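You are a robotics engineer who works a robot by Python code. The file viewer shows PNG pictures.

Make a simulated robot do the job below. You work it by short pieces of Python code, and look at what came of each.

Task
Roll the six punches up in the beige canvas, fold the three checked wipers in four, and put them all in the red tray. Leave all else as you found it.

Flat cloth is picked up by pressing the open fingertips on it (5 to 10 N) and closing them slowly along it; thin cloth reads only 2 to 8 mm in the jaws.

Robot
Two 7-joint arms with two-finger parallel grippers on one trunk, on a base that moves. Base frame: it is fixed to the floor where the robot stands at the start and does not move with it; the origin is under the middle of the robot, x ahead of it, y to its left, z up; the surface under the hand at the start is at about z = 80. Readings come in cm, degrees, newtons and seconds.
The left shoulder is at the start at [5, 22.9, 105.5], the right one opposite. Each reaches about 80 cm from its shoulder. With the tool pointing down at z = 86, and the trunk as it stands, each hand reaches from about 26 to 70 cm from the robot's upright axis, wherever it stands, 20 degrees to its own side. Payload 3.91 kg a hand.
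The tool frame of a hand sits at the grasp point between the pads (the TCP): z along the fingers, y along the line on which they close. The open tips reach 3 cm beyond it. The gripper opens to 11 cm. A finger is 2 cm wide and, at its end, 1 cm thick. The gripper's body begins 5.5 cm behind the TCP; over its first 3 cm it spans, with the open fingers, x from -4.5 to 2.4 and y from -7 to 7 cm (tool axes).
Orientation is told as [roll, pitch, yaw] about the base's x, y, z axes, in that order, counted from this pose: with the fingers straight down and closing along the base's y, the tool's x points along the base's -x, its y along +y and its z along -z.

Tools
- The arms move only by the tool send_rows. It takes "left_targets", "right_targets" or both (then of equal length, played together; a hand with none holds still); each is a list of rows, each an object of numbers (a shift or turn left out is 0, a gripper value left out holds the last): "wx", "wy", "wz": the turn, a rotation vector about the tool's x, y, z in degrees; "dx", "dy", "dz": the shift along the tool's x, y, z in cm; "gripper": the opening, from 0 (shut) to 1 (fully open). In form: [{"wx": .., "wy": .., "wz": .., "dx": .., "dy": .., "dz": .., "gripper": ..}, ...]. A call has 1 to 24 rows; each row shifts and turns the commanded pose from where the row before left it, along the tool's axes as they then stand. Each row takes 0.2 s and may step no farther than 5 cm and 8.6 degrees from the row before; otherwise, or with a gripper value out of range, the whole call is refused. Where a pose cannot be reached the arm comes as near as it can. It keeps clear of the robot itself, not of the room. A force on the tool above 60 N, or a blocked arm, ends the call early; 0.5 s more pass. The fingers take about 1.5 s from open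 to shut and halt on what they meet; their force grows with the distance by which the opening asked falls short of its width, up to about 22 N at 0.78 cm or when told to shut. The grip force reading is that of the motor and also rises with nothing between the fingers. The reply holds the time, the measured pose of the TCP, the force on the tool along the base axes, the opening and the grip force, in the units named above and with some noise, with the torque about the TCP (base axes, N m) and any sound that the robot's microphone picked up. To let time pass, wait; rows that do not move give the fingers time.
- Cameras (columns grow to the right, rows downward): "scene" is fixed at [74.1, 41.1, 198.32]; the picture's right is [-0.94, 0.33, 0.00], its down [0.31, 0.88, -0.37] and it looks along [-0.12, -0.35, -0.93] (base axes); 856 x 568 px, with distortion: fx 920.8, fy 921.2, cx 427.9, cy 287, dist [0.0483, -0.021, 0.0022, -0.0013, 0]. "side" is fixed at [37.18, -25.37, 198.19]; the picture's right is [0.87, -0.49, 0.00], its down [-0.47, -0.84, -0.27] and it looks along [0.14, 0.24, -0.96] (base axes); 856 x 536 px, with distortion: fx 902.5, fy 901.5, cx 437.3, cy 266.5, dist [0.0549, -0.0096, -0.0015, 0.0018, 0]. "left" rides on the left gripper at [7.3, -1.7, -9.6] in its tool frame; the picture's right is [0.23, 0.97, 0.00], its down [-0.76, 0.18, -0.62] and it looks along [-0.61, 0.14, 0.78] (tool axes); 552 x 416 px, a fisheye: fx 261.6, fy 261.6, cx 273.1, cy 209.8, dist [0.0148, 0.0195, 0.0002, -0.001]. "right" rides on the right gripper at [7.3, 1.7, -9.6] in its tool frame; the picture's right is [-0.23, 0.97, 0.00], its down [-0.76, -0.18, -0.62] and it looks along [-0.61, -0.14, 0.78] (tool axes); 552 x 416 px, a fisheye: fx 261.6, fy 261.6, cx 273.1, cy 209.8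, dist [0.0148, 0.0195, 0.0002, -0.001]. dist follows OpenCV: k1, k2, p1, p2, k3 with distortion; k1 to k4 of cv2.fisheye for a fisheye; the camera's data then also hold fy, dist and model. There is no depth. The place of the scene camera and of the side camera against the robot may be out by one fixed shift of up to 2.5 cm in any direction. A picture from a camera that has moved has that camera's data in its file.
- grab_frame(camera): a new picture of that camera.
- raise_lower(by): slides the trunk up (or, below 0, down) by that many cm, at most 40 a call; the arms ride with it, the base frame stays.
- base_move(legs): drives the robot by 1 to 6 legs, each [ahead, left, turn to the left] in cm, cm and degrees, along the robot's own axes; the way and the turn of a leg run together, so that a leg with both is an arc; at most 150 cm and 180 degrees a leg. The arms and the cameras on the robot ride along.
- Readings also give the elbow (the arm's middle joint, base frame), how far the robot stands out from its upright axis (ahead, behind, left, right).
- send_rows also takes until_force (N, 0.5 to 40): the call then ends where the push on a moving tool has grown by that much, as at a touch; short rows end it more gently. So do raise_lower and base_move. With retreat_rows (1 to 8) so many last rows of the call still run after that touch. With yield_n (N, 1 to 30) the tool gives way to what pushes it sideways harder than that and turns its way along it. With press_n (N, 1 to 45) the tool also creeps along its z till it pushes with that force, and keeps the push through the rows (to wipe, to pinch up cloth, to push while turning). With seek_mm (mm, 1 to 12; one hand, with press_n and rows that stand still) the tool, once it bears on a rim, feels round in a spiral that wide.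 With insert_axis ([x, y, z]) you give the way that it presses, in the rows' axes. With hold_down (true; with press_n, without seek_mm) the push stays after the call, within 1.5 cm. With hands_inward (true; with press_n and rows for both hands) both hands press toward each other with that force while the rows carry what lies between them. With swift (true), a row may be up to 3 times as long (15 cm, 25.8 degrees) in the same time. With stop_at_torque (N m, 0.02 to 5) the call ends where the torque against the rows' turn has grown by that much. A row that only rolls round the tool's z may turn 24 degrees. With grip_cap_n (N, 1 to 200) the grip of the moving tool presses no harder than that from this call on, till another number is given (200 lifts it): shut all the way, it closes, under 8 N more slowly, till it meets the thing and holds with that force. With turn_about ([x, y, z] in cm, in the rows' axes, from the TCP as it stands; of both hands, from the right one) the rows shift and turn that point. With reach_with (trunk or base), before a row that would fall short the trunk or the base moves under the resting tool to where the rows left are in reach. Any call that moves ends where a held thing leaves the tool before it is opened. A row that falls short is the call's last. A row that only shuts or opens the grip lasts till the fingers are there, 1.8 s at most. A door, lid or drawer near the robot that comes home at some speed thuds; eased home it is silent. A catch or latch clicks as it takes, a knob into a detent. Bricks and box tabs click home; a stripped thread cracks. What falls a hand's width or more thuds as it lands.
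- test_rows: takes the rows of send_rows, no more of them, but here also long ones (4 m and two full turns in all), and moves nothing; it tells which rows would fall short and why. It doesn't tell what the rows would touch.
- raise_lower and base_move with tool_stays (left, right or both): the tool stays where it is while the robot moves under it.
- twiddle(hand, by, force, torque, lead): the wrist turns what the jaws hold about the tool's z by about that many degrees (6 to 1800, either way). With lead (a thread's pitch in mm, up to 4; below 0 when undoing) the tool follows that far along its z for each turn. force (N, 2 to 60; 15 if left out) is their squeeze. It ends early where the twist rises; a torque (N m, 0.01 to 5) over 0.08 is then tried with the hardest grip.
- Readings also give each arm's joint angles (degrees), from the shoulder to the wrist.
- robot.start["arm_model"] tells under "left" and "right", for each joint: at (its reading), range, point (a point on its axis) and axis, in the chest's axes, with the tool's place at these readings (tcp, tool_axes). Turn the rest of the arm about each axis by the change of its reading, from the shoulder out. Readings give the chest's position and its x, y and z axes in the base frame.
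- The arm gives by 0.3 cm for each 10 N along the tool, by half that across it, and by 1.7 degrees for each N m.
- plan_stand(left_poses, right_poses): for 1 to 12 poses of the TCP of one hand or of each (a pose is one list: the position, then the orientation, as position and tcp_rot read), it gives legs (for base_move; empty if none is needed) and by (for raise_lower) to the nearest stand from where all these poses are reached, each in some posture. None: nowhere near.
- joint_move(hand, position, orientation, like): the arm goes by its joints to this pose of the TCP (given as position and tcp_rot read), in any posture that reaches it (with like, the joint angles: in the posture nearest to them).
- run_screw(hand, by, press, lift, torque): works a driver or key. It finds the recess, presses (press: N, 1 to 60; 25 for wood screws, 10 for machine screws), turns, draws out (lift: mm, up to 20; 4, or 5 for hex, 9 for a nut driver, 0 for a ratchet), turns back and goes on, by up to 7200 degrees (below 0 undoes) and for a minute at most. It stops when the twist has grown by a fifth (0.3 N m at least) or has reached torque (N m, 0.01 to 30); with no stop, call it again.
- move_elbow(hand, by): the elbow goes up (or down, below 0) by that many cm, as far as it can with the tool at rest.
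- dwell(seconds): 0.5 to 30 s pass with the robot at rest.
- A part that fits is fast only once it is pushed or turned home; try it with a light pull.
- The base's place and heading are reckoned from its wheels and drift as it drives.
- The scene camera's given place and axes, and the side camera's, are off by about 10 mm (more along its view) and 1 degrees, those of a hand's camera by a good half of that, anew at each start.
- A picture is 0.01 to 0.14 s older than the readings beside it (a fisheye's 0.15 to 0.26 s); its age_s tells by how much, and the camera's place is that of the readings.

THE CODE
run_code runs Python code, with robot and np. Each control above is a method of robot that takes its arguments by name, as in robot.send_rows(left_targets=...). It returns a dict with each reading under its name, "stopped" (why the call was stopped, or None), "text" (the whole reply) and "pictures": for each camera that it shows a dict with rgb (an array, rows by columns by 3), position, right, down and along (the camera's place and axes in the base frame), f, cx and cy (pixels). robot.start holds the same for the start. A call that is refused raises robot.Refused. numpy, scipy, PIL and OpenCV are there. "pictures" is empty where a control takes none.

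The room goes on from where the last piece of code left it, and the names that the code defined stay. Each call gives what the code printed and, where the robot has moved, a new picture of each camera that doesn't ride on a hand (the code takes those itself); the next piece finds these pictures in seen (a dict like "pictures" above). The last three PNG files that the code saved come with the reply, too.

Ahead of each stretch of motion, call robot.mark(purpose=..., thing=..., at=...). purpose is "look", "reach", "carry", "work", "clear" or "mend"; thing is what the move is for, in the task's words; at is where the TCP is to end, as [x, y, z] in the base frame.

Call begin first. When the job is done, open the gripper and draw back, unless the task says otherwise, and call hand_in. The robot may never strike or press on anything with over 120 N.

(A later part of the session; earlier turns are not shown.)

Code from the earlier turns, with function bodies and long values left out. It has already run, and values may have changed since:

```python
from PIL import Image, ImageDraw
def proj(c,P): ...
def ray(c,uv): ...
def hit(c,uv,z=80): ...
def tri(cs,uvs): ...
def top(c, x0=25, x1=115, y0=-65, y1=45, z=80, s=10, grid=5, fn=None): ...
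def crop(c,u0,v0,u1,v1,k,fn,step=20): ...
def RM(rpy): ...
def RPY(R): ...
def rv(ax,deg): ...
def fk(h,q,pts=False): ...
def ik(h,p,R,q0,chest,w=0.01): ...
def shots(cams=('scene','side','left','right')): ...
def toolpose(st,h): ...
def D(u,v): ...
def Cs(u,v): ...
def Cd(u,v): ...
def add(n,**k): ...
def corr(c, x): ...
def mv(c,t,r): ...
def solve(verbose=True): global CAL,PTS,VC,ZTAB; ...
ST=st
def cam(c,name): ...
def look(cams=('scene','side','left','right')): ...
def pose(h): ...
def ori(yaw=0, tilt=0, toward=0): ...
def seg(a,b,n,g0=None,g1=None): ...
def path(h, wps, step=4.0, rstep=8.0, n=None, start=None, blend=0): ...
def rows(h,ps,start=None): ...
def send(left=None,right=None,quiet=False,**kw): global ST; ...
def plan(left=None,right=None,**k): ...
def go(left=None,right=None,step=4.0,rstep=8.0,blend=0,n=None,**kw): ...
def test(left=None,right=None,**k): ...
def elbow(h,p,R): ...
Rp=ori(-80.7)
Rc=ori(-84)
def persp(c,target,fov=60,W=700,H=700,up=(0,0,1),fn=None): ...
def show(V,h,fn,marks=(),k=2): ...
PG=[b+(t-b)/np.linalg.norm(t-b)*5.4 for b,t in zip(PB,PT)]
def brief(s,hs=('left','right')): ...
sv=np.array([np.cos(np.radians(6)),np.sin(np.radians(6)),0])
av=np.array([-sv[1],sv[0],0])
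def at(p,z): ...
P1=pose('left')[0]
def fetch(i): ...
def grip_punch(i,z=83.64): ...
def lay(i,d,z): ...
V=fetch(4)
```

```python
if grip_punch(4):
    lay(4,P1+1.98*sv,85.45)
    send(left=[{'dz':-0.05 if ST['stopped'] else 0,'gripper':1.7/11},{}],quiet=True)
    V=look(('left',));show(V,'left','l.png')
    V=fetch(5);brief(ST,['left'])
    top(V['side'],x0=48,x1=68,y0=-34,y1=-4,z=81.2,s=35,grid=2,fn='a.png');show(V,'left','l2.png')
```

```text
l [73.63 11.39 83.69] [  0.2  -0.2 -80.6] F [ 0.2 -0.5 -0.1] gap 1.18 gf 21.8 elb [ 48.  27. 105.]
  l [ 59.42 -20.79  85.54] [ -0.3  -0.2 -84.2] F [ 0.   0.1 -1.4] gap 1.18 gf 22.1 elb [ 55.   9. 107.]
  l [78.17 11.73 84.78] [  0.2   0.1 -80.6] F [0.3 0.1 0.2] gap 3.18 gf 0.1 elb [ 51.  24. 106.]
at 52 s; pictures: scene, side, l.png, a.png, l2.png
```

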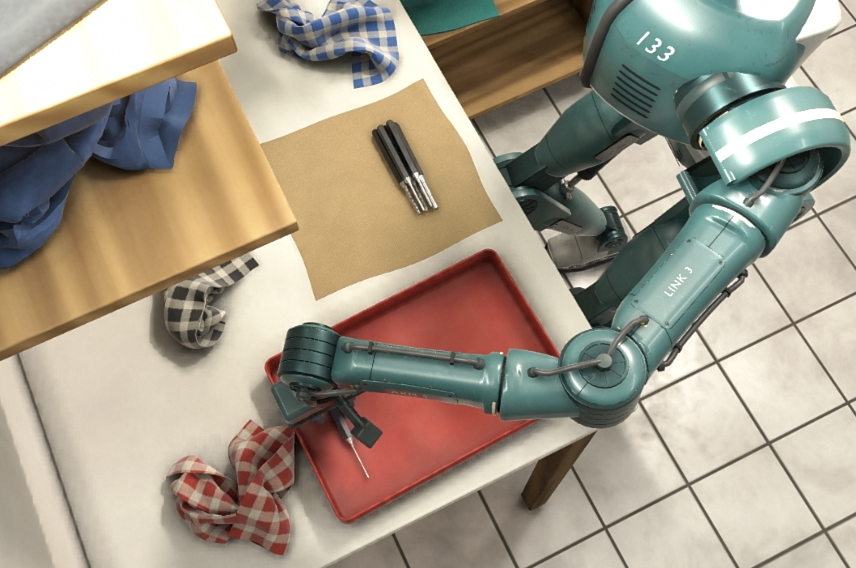

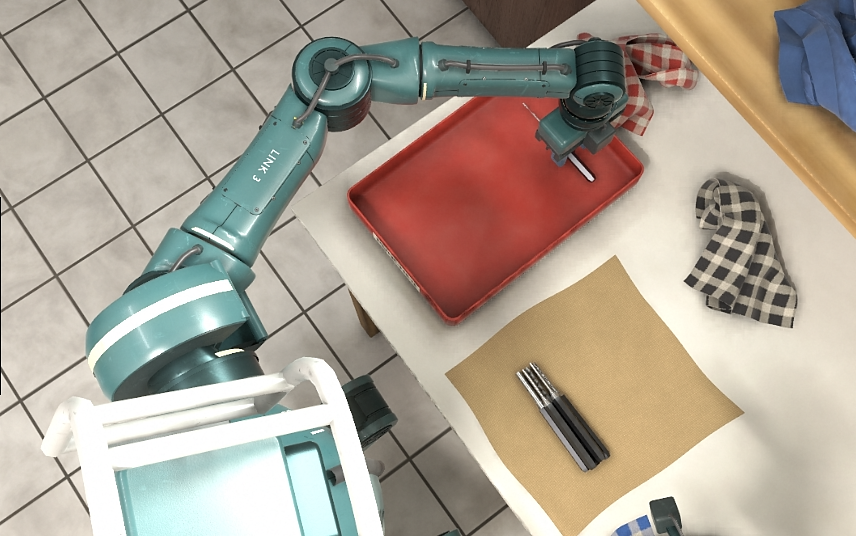

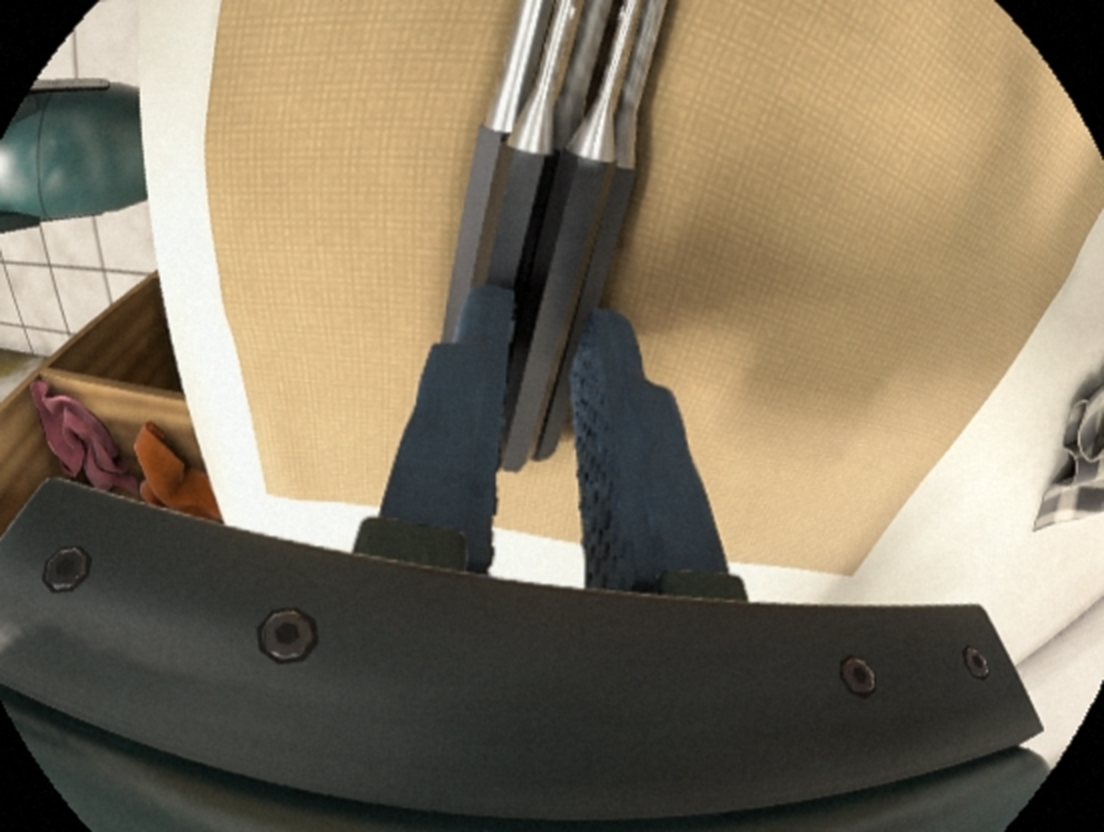

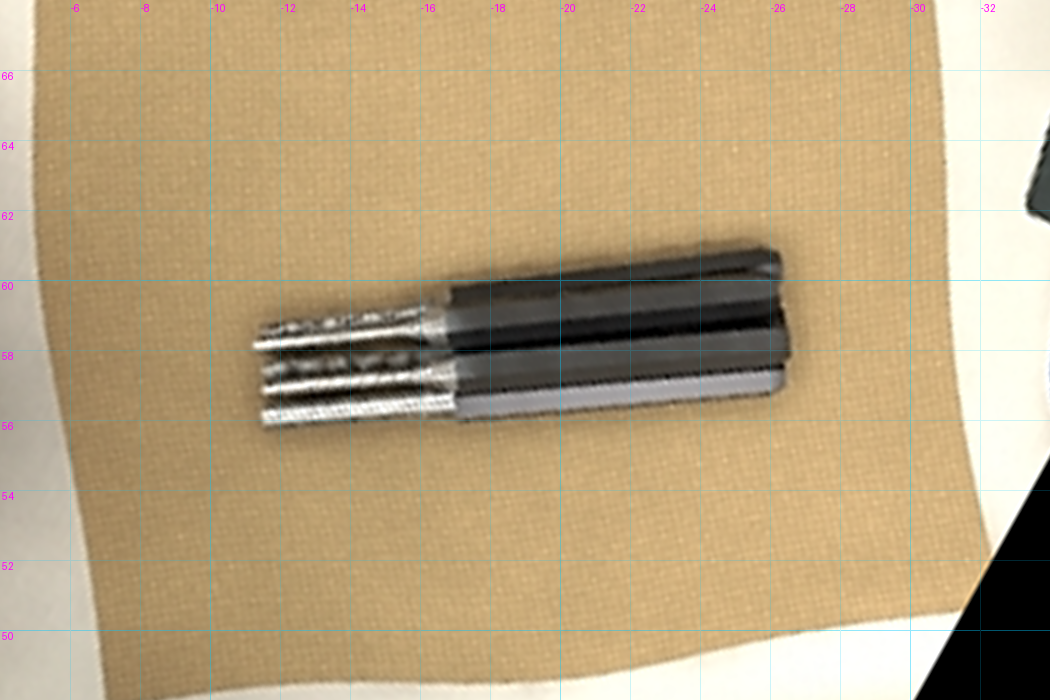

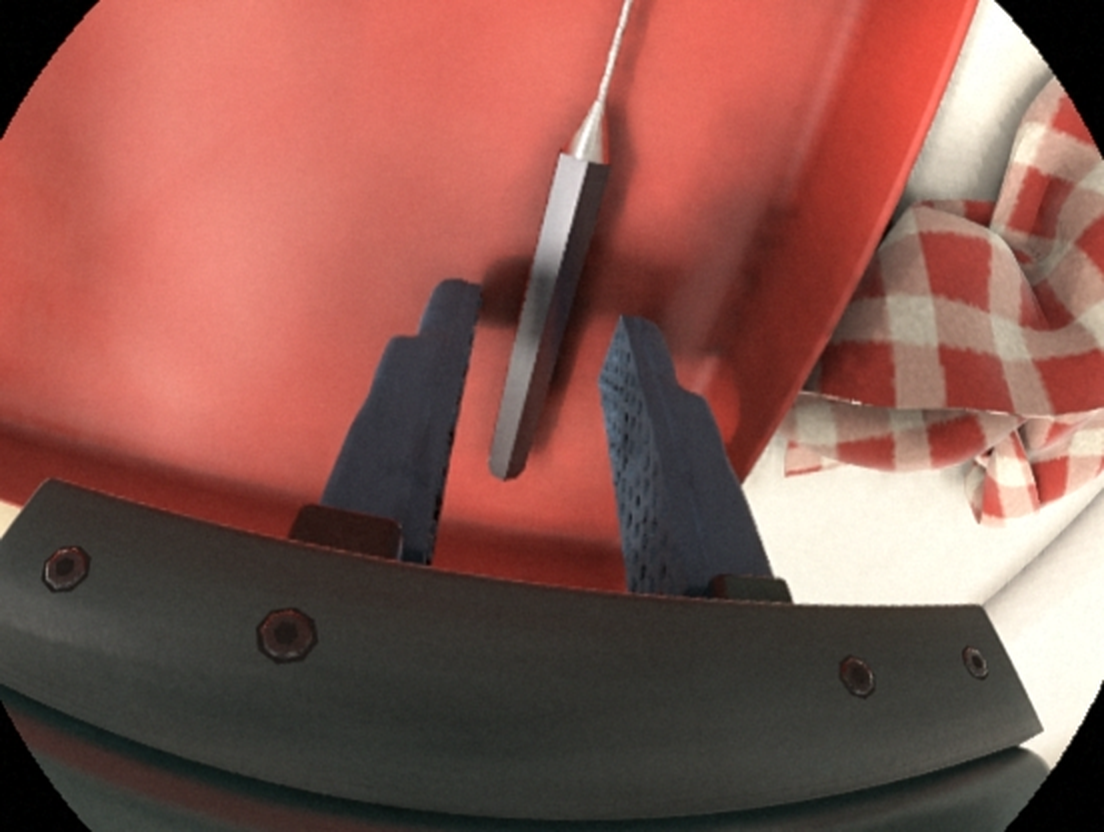

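```python
PG[5]=PG[5]-[0.12,0,0]
if grip_punch(5):
    lay(5,P1+1.3*sv,85.45)
    send(left=[{'dz':-0.05 if ST['stopped'] else 0,'gripper':1.7/11},{}],quiet=True)
    V=look(('left',));show(V,'left','l.png')
EL=np.array([48.5+0.45,-10.8,0]);ER=np.array([50.3,-28.7,0])
p,_=pose('left')
test(left=[(at(p,88.5),Rc,3.4),(at(EL+2.5*sv,87.5),Rc),(at(EL+2.5*sv,83),Rc)],right=[(at(ER+2.5*sv+[0,-2,0],90),Rc,3.4),(at(ER+2.5*sv,83),Rc)])
```

```text
l [78.11 11.71 83.7 ] [  0.1   0.2 -80.6] F [-0.1 -0.3  0.2] gap 1.18 gf 22.1 elb [ 51.  24. 105.]
  l [ 58.76 -20.92  85.47] [  0.   -0.2 -84.2] F [ 0.1 -0.2 -0.8] gap 1.18 gf 21.7 elb [ 55.   9. 107.]
6 every row is in reach
at 59 s; pictures: scene, side, l.png
```

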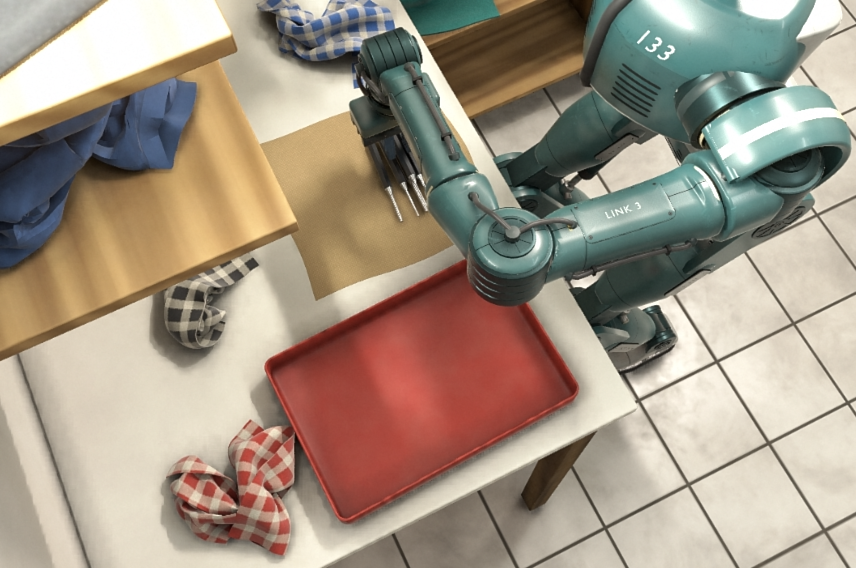

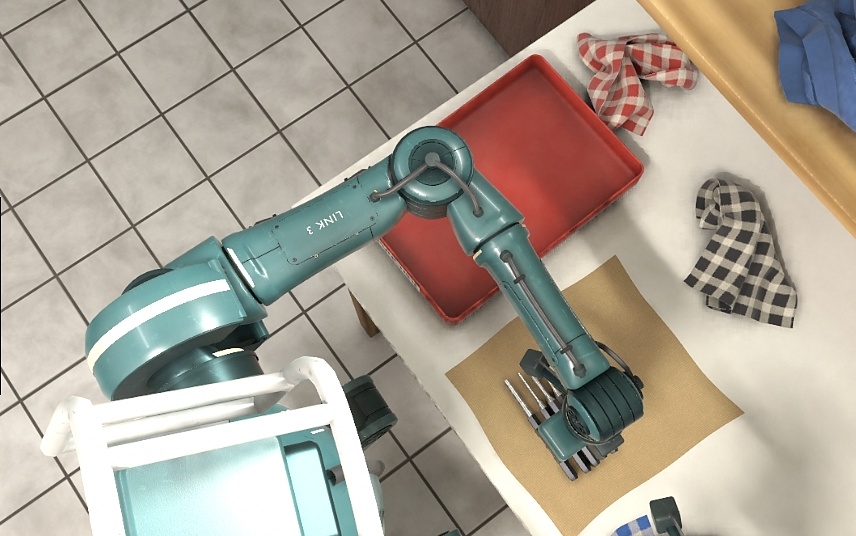

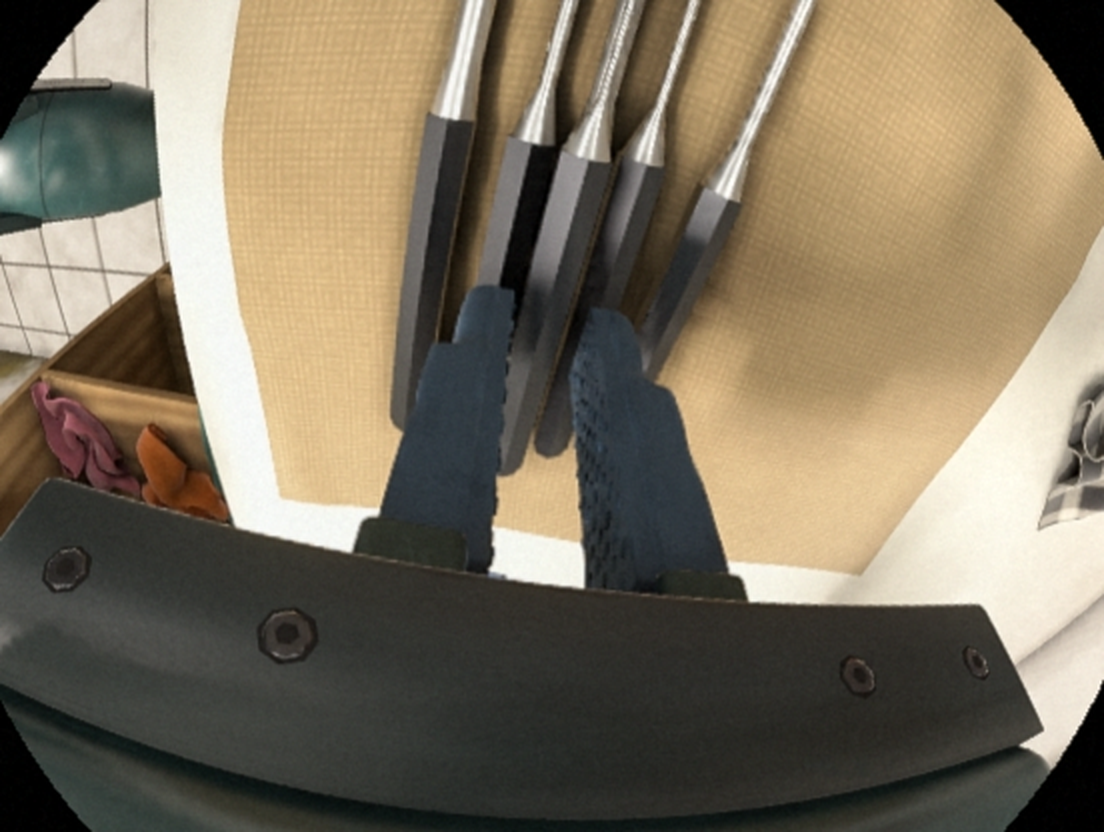

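```python
V=look()
a=top(V['left'],x0=48,x1=68,y0=-34,y1=-4,z=80.85,s=35,grid=1)
b=top(V['side'],x0=48,x1=68,y0=-34,y1=-4,z=80.6,s=35,grid=1)
Image.fromarray(np.vstack([a,b])).save('a.png')
persp(V['right'],(58,-20,80),50,1000,700,fn='b.png');
```

```text
at 59 s; pictures: a.png, b.png
```

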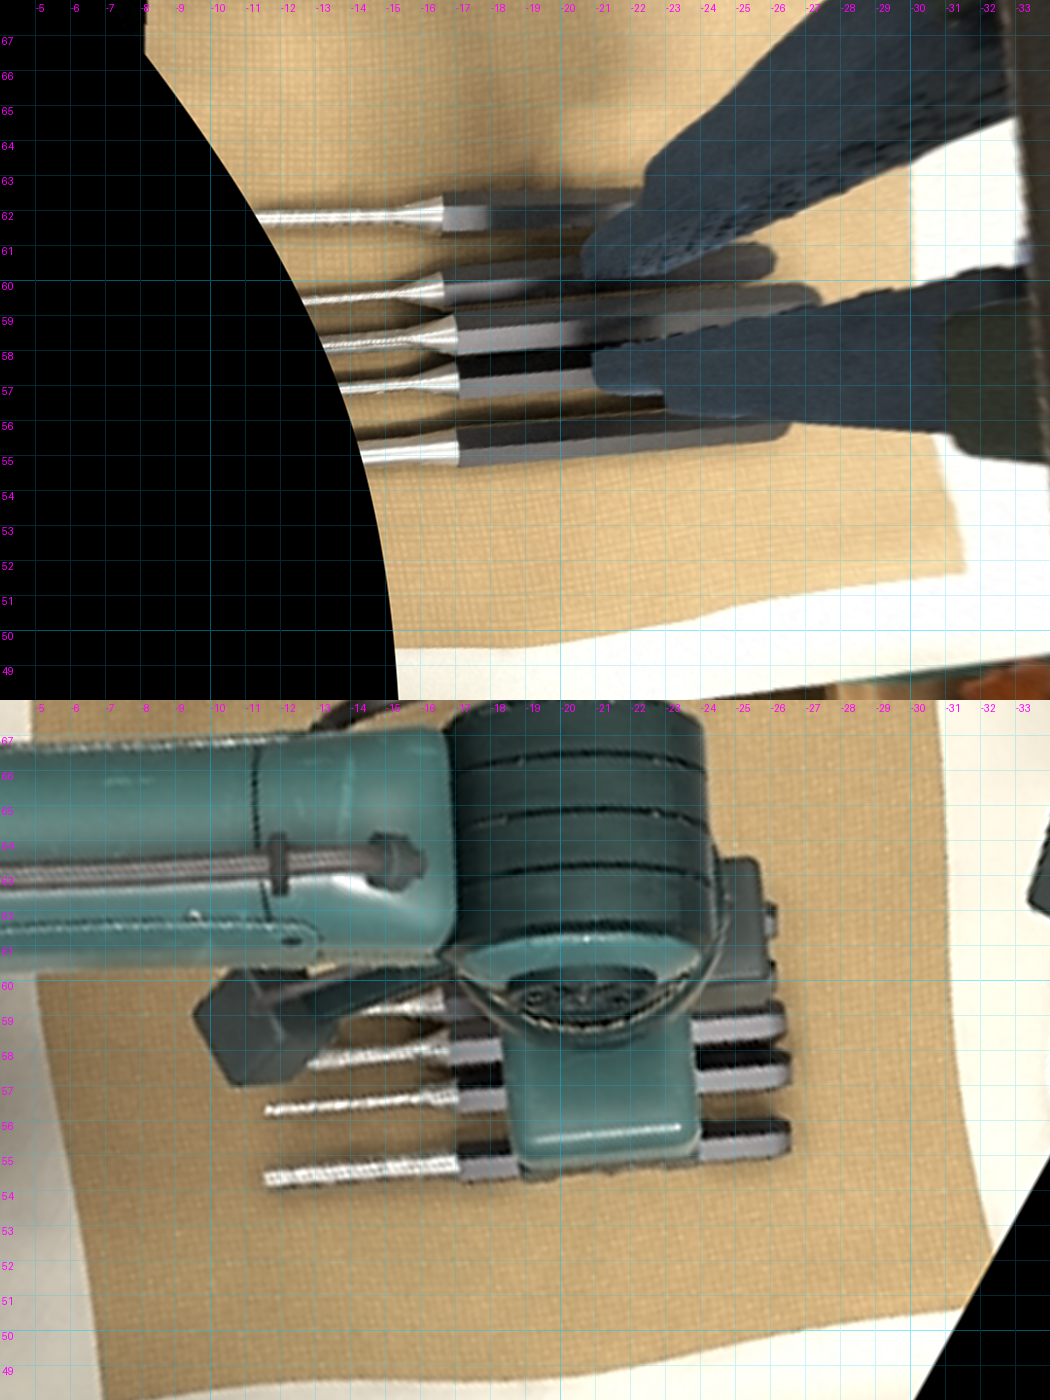

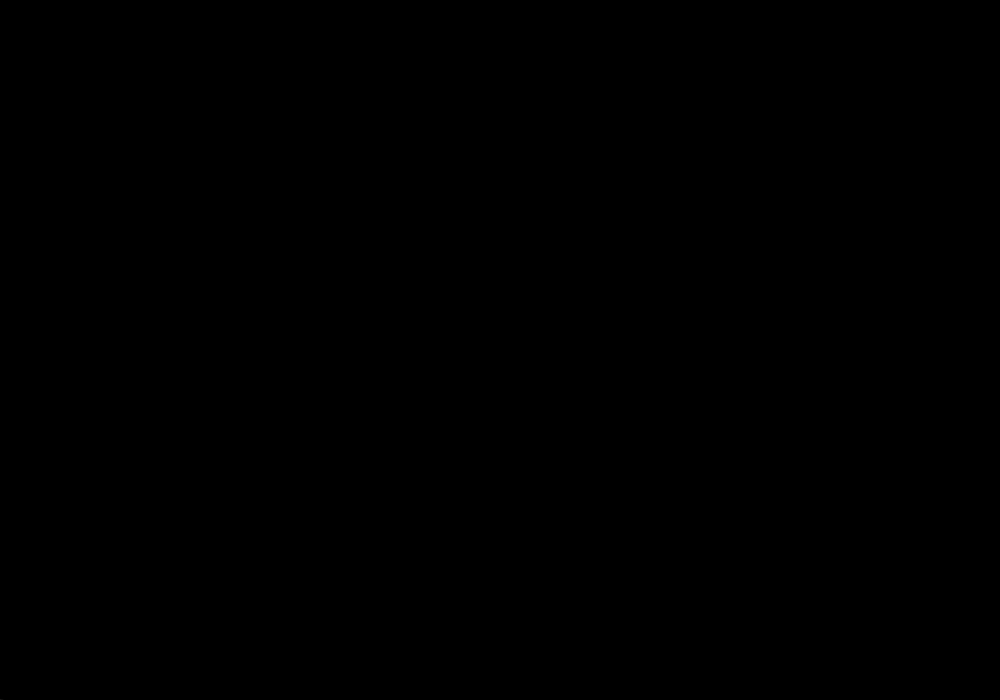

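```python
robot.mark(purpose='mend',thing='six punches, pushed together on the canvas',at=[59.1,-21.2,83.55])
send(left=[{'gripper':9.0/11}],quiet=True)
go(left=[((58.85,-21.2,83.55),Rc)],step=0.6,until_force=3)
if not ST['stopped']:
    p,_=pose('left')
    ps=[(p+0.3*sv*k/6,Rc,9.0-(9.0-6.1)*k/6) for k in range(1,7)]
    send(left=rows('left',ps)+[{}])
V=look(('left',));show(V,'left','l.png')
```

```text
l [ 58.82 -21.22  83.53] [  0.1   0.1 -84.2] F [ 0.2 -0.1 -0.8] gap 9.03 gf 0.1 elb [ 55.   8. 106.]
  l [ 59.1  -21.17  83.56] [ -0.1  -0.1 -83.7] F [-0.8  0.2  0. ] gap 6.22 gf 1.0 elb [ 55.   8. 106.]
at 64 s; pictures: scene, side, l.png
```

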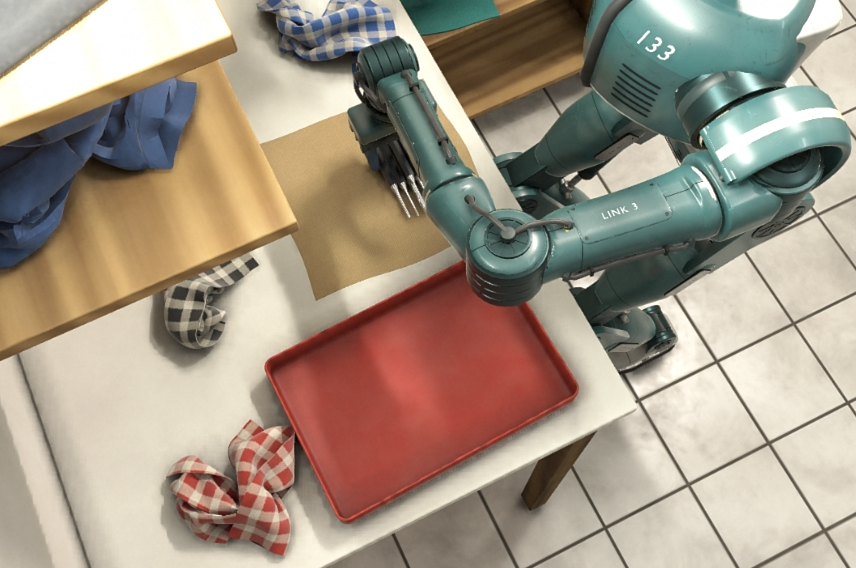

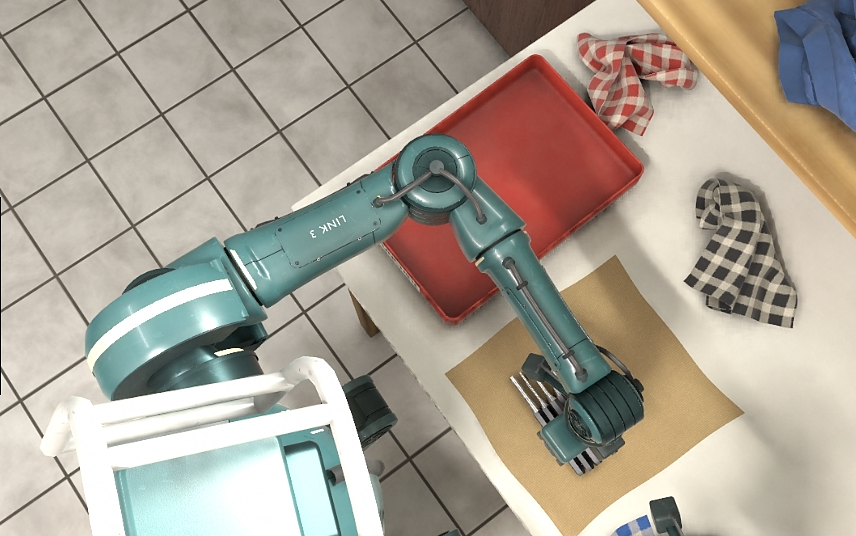

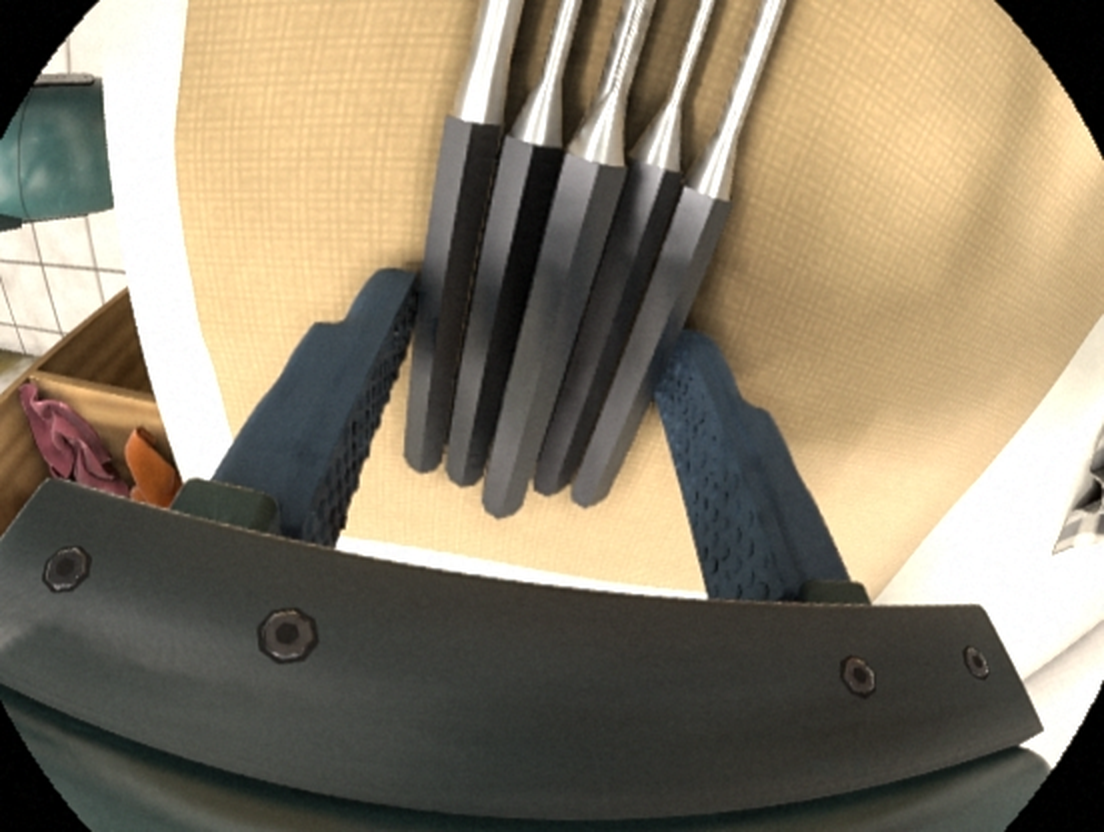

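```python
EL=np.array([48.9,-10.4,0]);ER=np.array([50.4,-29.0,0])
robot.mark(purpose='reach',thing='near edge of the beige canvas',at=list(at(EL+2.5*sv,83.3)))
p,_=pose('left')
send(left=[{'gripper':6.8/11,'dz':-0.3}],quiet=True)
go(left=[(at(p,87.3),Rc),(at(EL+3*sv,87.3),Rc,3.4),(at(EL+2.5*sv,84.5),Rc)],right=[(at(ER+3*sv+[0,-5,0],91),Rc,3.4),(at(ER+2.5*sv,87.5),Rc),(at(ER+2.5*sv,84.5),Rc)],blend=0.5,step=3)
V=look()
def topmark(c,h,gap,z,x0,x1,y0,y1,s=40,grid=1):
    im=Image.fromarray(top(c,x0=x0,x1=x1,y0=y0,y1=y1,z=z,s=s,grid=grid));d=ImageDraw.Draw(im);p,R=pose(h)
    for sg in(-1,1):
        q=[p+R@np.array([a,sg*(gap/2+b),3]) for a,b in((-1,0),(1,0),(1,1),(-1,1),(-1,0))]
        d.line([((y1-w[1])*s,(x1-w[0])*s) for w in q],fill=(255,0,0),width=2)
    return np.array(im)
a=topmark(V['left'],'left',3.4,80.1,44,62,-20,-4);b=topmark(V['right'],'right',3.4,80.1,44,62,-38,-22)
Image.fromarray(np.hstack([a,b])).save('a.png');show(V,'left','l.png');show(V,'right','r.png')
```

```text
l [ 51.46 -10.05  84.56] [  0.2   0.3 -84.2] F [ 0.3 -0.4  0.1] gap 3.4 gf 0.0 elb [ 53.  20. 107.]
  r [ 52.93 -28.66  84.52] [  0.1  -0.3 -83.9] F [0.3 0.3 0. ] gap 3.44 gf 0.1 elb [ 47. -56. 114.]
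at 66 s; pictures: scene, side, a.png, l.png, r.png
```

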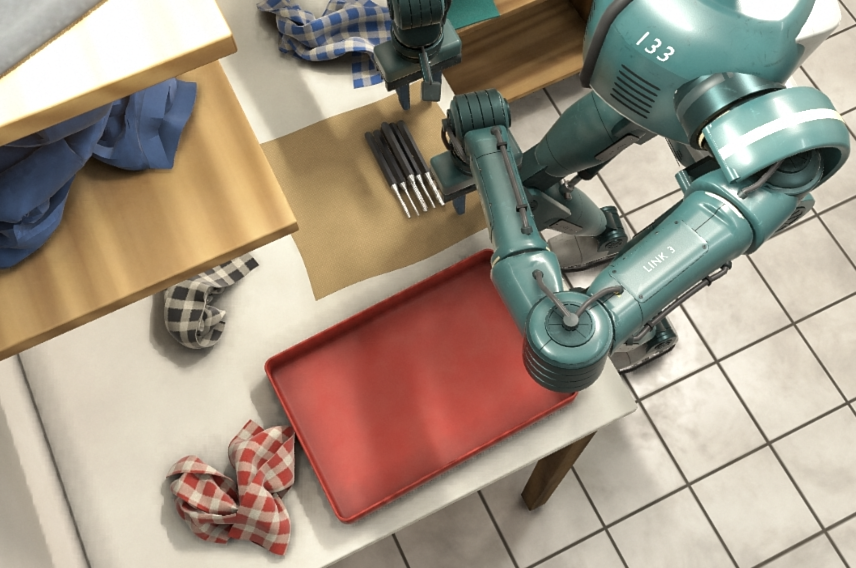

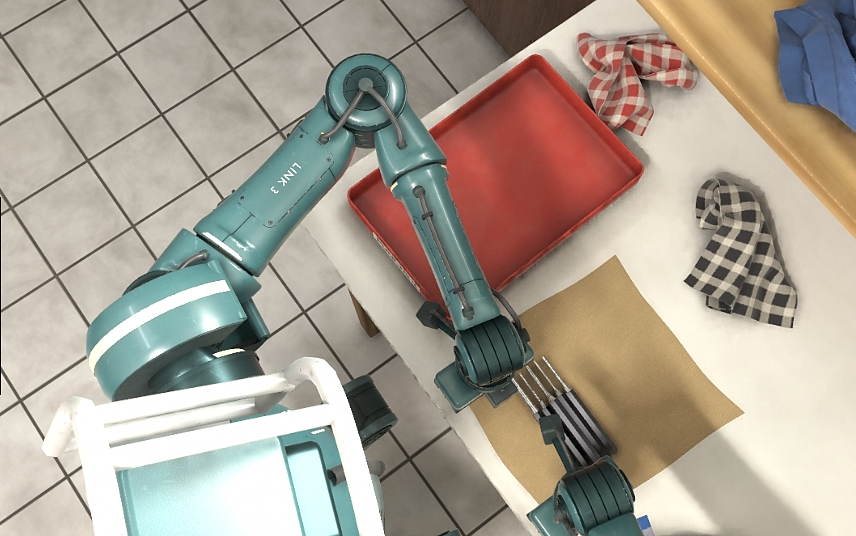

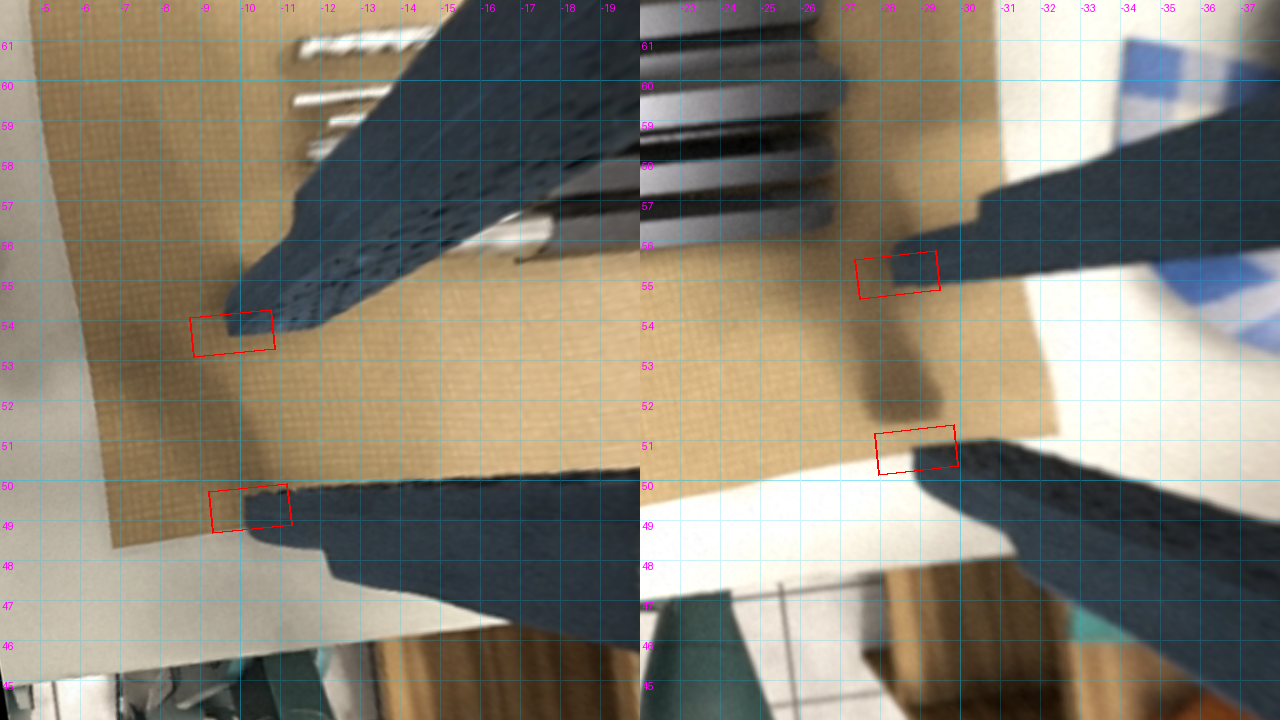

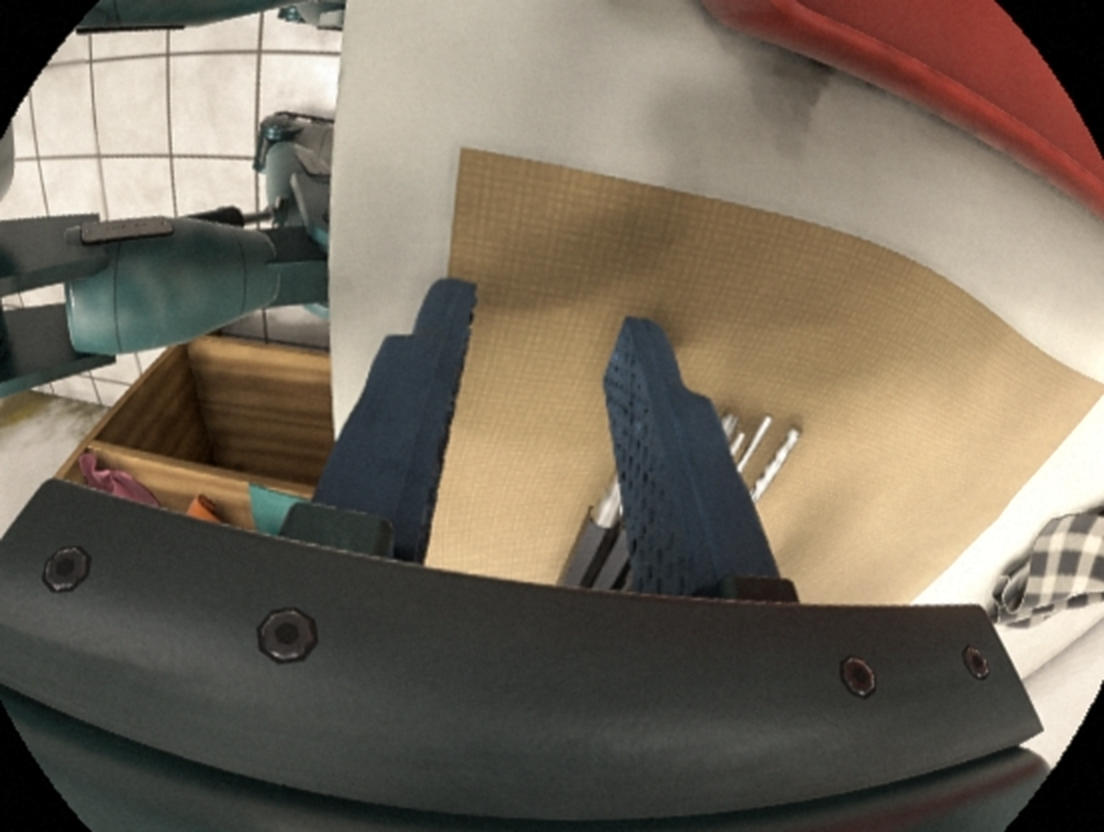

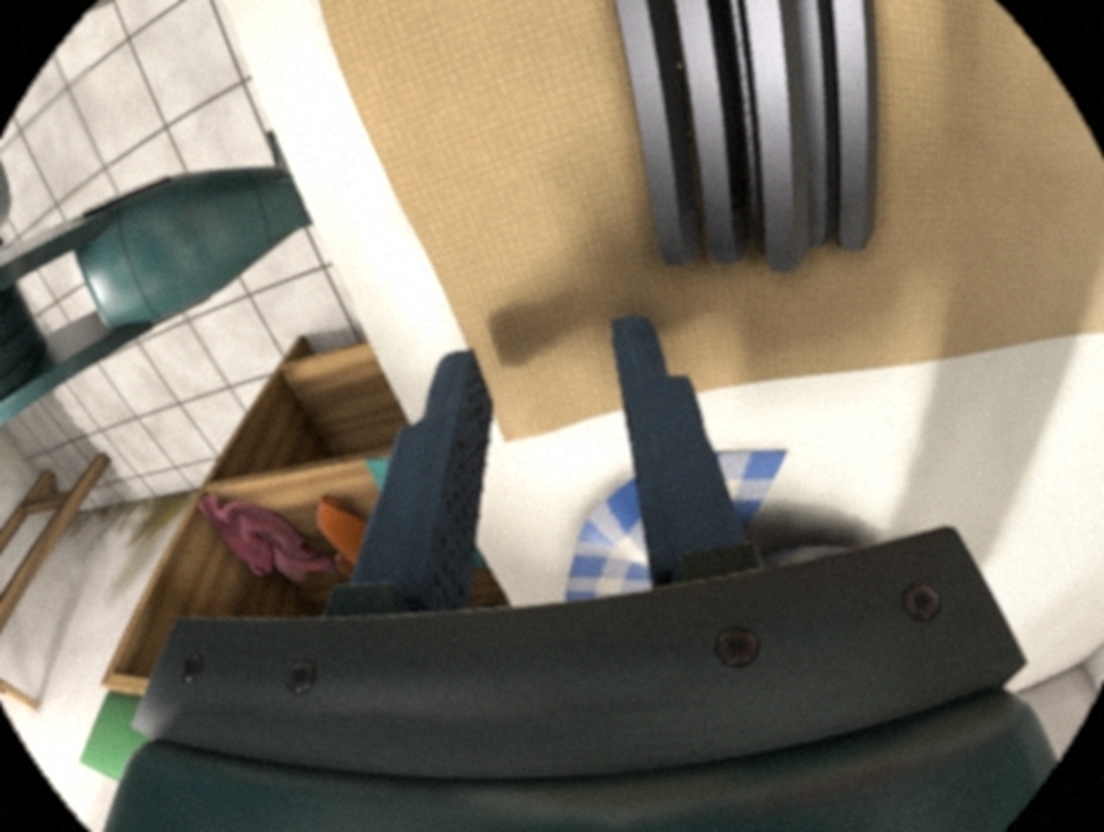

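```python
pl,_=pose('left');pr,_=pose('right')
go(left=[(at(pl,83.45),Rc)],right=[(at(pr+0.4*sv-0.3*av,83.45),Rc)],step=0.6,until_force=4)
send(left=[{}]*3,right=[{}]*3,press_n=7)
print(ST['text'])
```

```text
l [ 51.48 -10.04  83.42] [ -0.1  -0.1 -84.1] F [0.1 0.  0.1] gap 3.4 gf 0.1 elb [ 53.  20. 107.]
  r [ 53.31 -28.96  83.44] [ -0.1   0.4 -83.9] F [0.3 0.  0. ] gap 3.44 gf 0.1 elb [ 47. -57. 113.]
  l [ 51.47 -10.08  83.23] [  0.1  -0.1 -84.1] F [-0.4  0.7  7.9] gap 3.4 gf 0.1 elb [ 53.  20. 106.]
  r [ 53.32 -28.92  82.94] [ -0.2   0.3 -83.9] F [ 0.7 -0.4  5.5] gap 3.37 gf 0.1 elb [ 48. -56. 113.]
clock: 68.5
left_position: [51.47, -10.08, 83.23]
left_tcp_rot: [0.1, -0.1, -84.1]
left_force: [-0.4, 0.7, 7.9]
left_mean force: [-0.12, 0.57, 5.81]
left_torque: [0.12, -0.01, 0.01]
left_finger_gap: 3.4
left_gripper_force: 0.1
left_joint angles: [92.9, 25.2, -99.0, 121.8, 88.0, -82.0, 12.2]
left_elbow: [52.79, 19.7, 106.4]
right_position: [53.32, -28.92, 82.94]
right_tcp_rot: [-0.2, 0.3, -83.9]
right_force: [0.7, -0.4, 5.5]
right_mean force: [0.17, -0.03, 3.49]
right_torque: [-0.05, 0.15, 0.01]
right_finger_gap: 3.37
right_gripper_force: 0.1
right_joint angles: [110.0, 40.7, -119.2, 127.0, -86.7, 68.2, -14.2]
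right_elbow: [47.6, -56.38, 112.78]
left joints allow a turn about the tool's z of: [180.0, -160.0]
right joints allow a turn about the tool's z of: [190.0, -150.0]
trunk travel left (down, up): [-27.4, 22.9]
robot x, y, heading: [18.93, -14.07, 0.1]
stands out: [40.0, 30.0, 40.0, 49.0]
chest position: [18.94, -14.72, 105.32]
chest axes: [[1.0, 0.0022, 0.0007], [-0.0022, 1.0, -0.0001], [-0.0007, 0.0001, 1.0]]
at 69 s; pictures: scene, side
```

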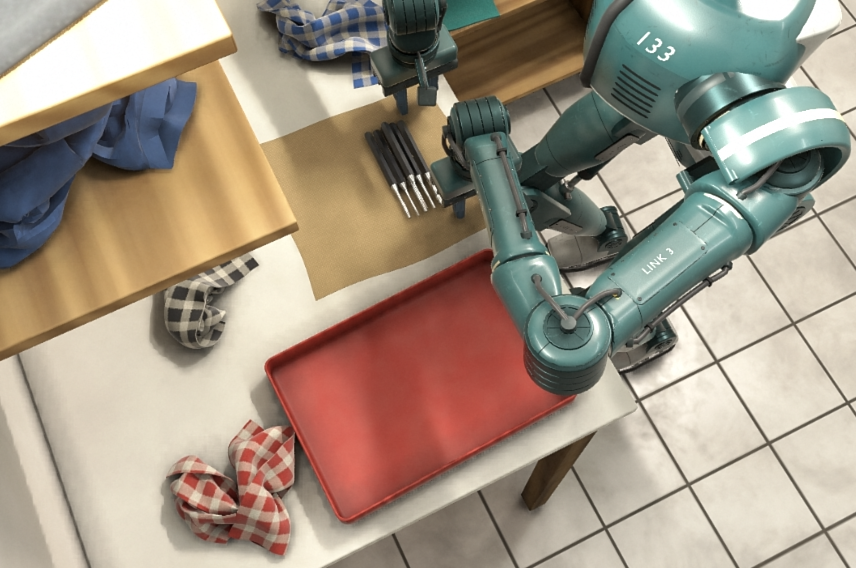

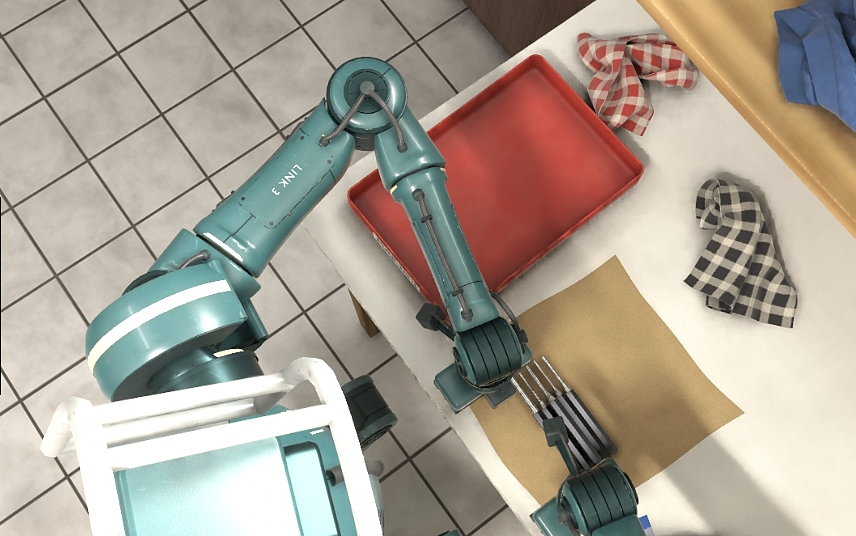

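```python
def close_rows(g0,shift=0.0,stp=0.45):
    # shift: +1 keeps the +y finger still, -1 the -y finger, 0 both move
    gs=list(np.arange(g0-stp,1.25,-stp));r=[];g=g0
    for x in gs: r.append({'gripper':float(x/11),'dy':float(shift*(g-x)/2)});g=x
    k=3
    r.append({'gripper':0.0,'dy':float(shift*(g-0.3)/2/k)})
    r+=[{'dy':float(shift*(g-0.3)/2/k)}]*(k-1)+[{}]*2
    return r
robot.mark(purpose='work',thing='beige canvas, pinch its near edge',at=list(pose('left')[0]+1.5*sv))
send(left=close_rows(3.4,1),right=close_rows(3.4,1),press_n=7)
V=look();show(V,'left','l.png');show(V,'right','r.png')
```

```text
l [52.94 -9.96 83.26] [  0.   -0.1 -84.2] F [-1.9 -0.1  8.3] gap 0.7 gf 7.2 elb [ 53.  20. 106.]
  r [ 54.83 -28.78  82.93] [ -0.1   0.2 -84.3] F [-1.3 -0.9  7.2] gap 0.18 gf 19.4 elb [ 48. -56. 113.]
at 71 s; pictures: scene, side, l.png, r.png
```

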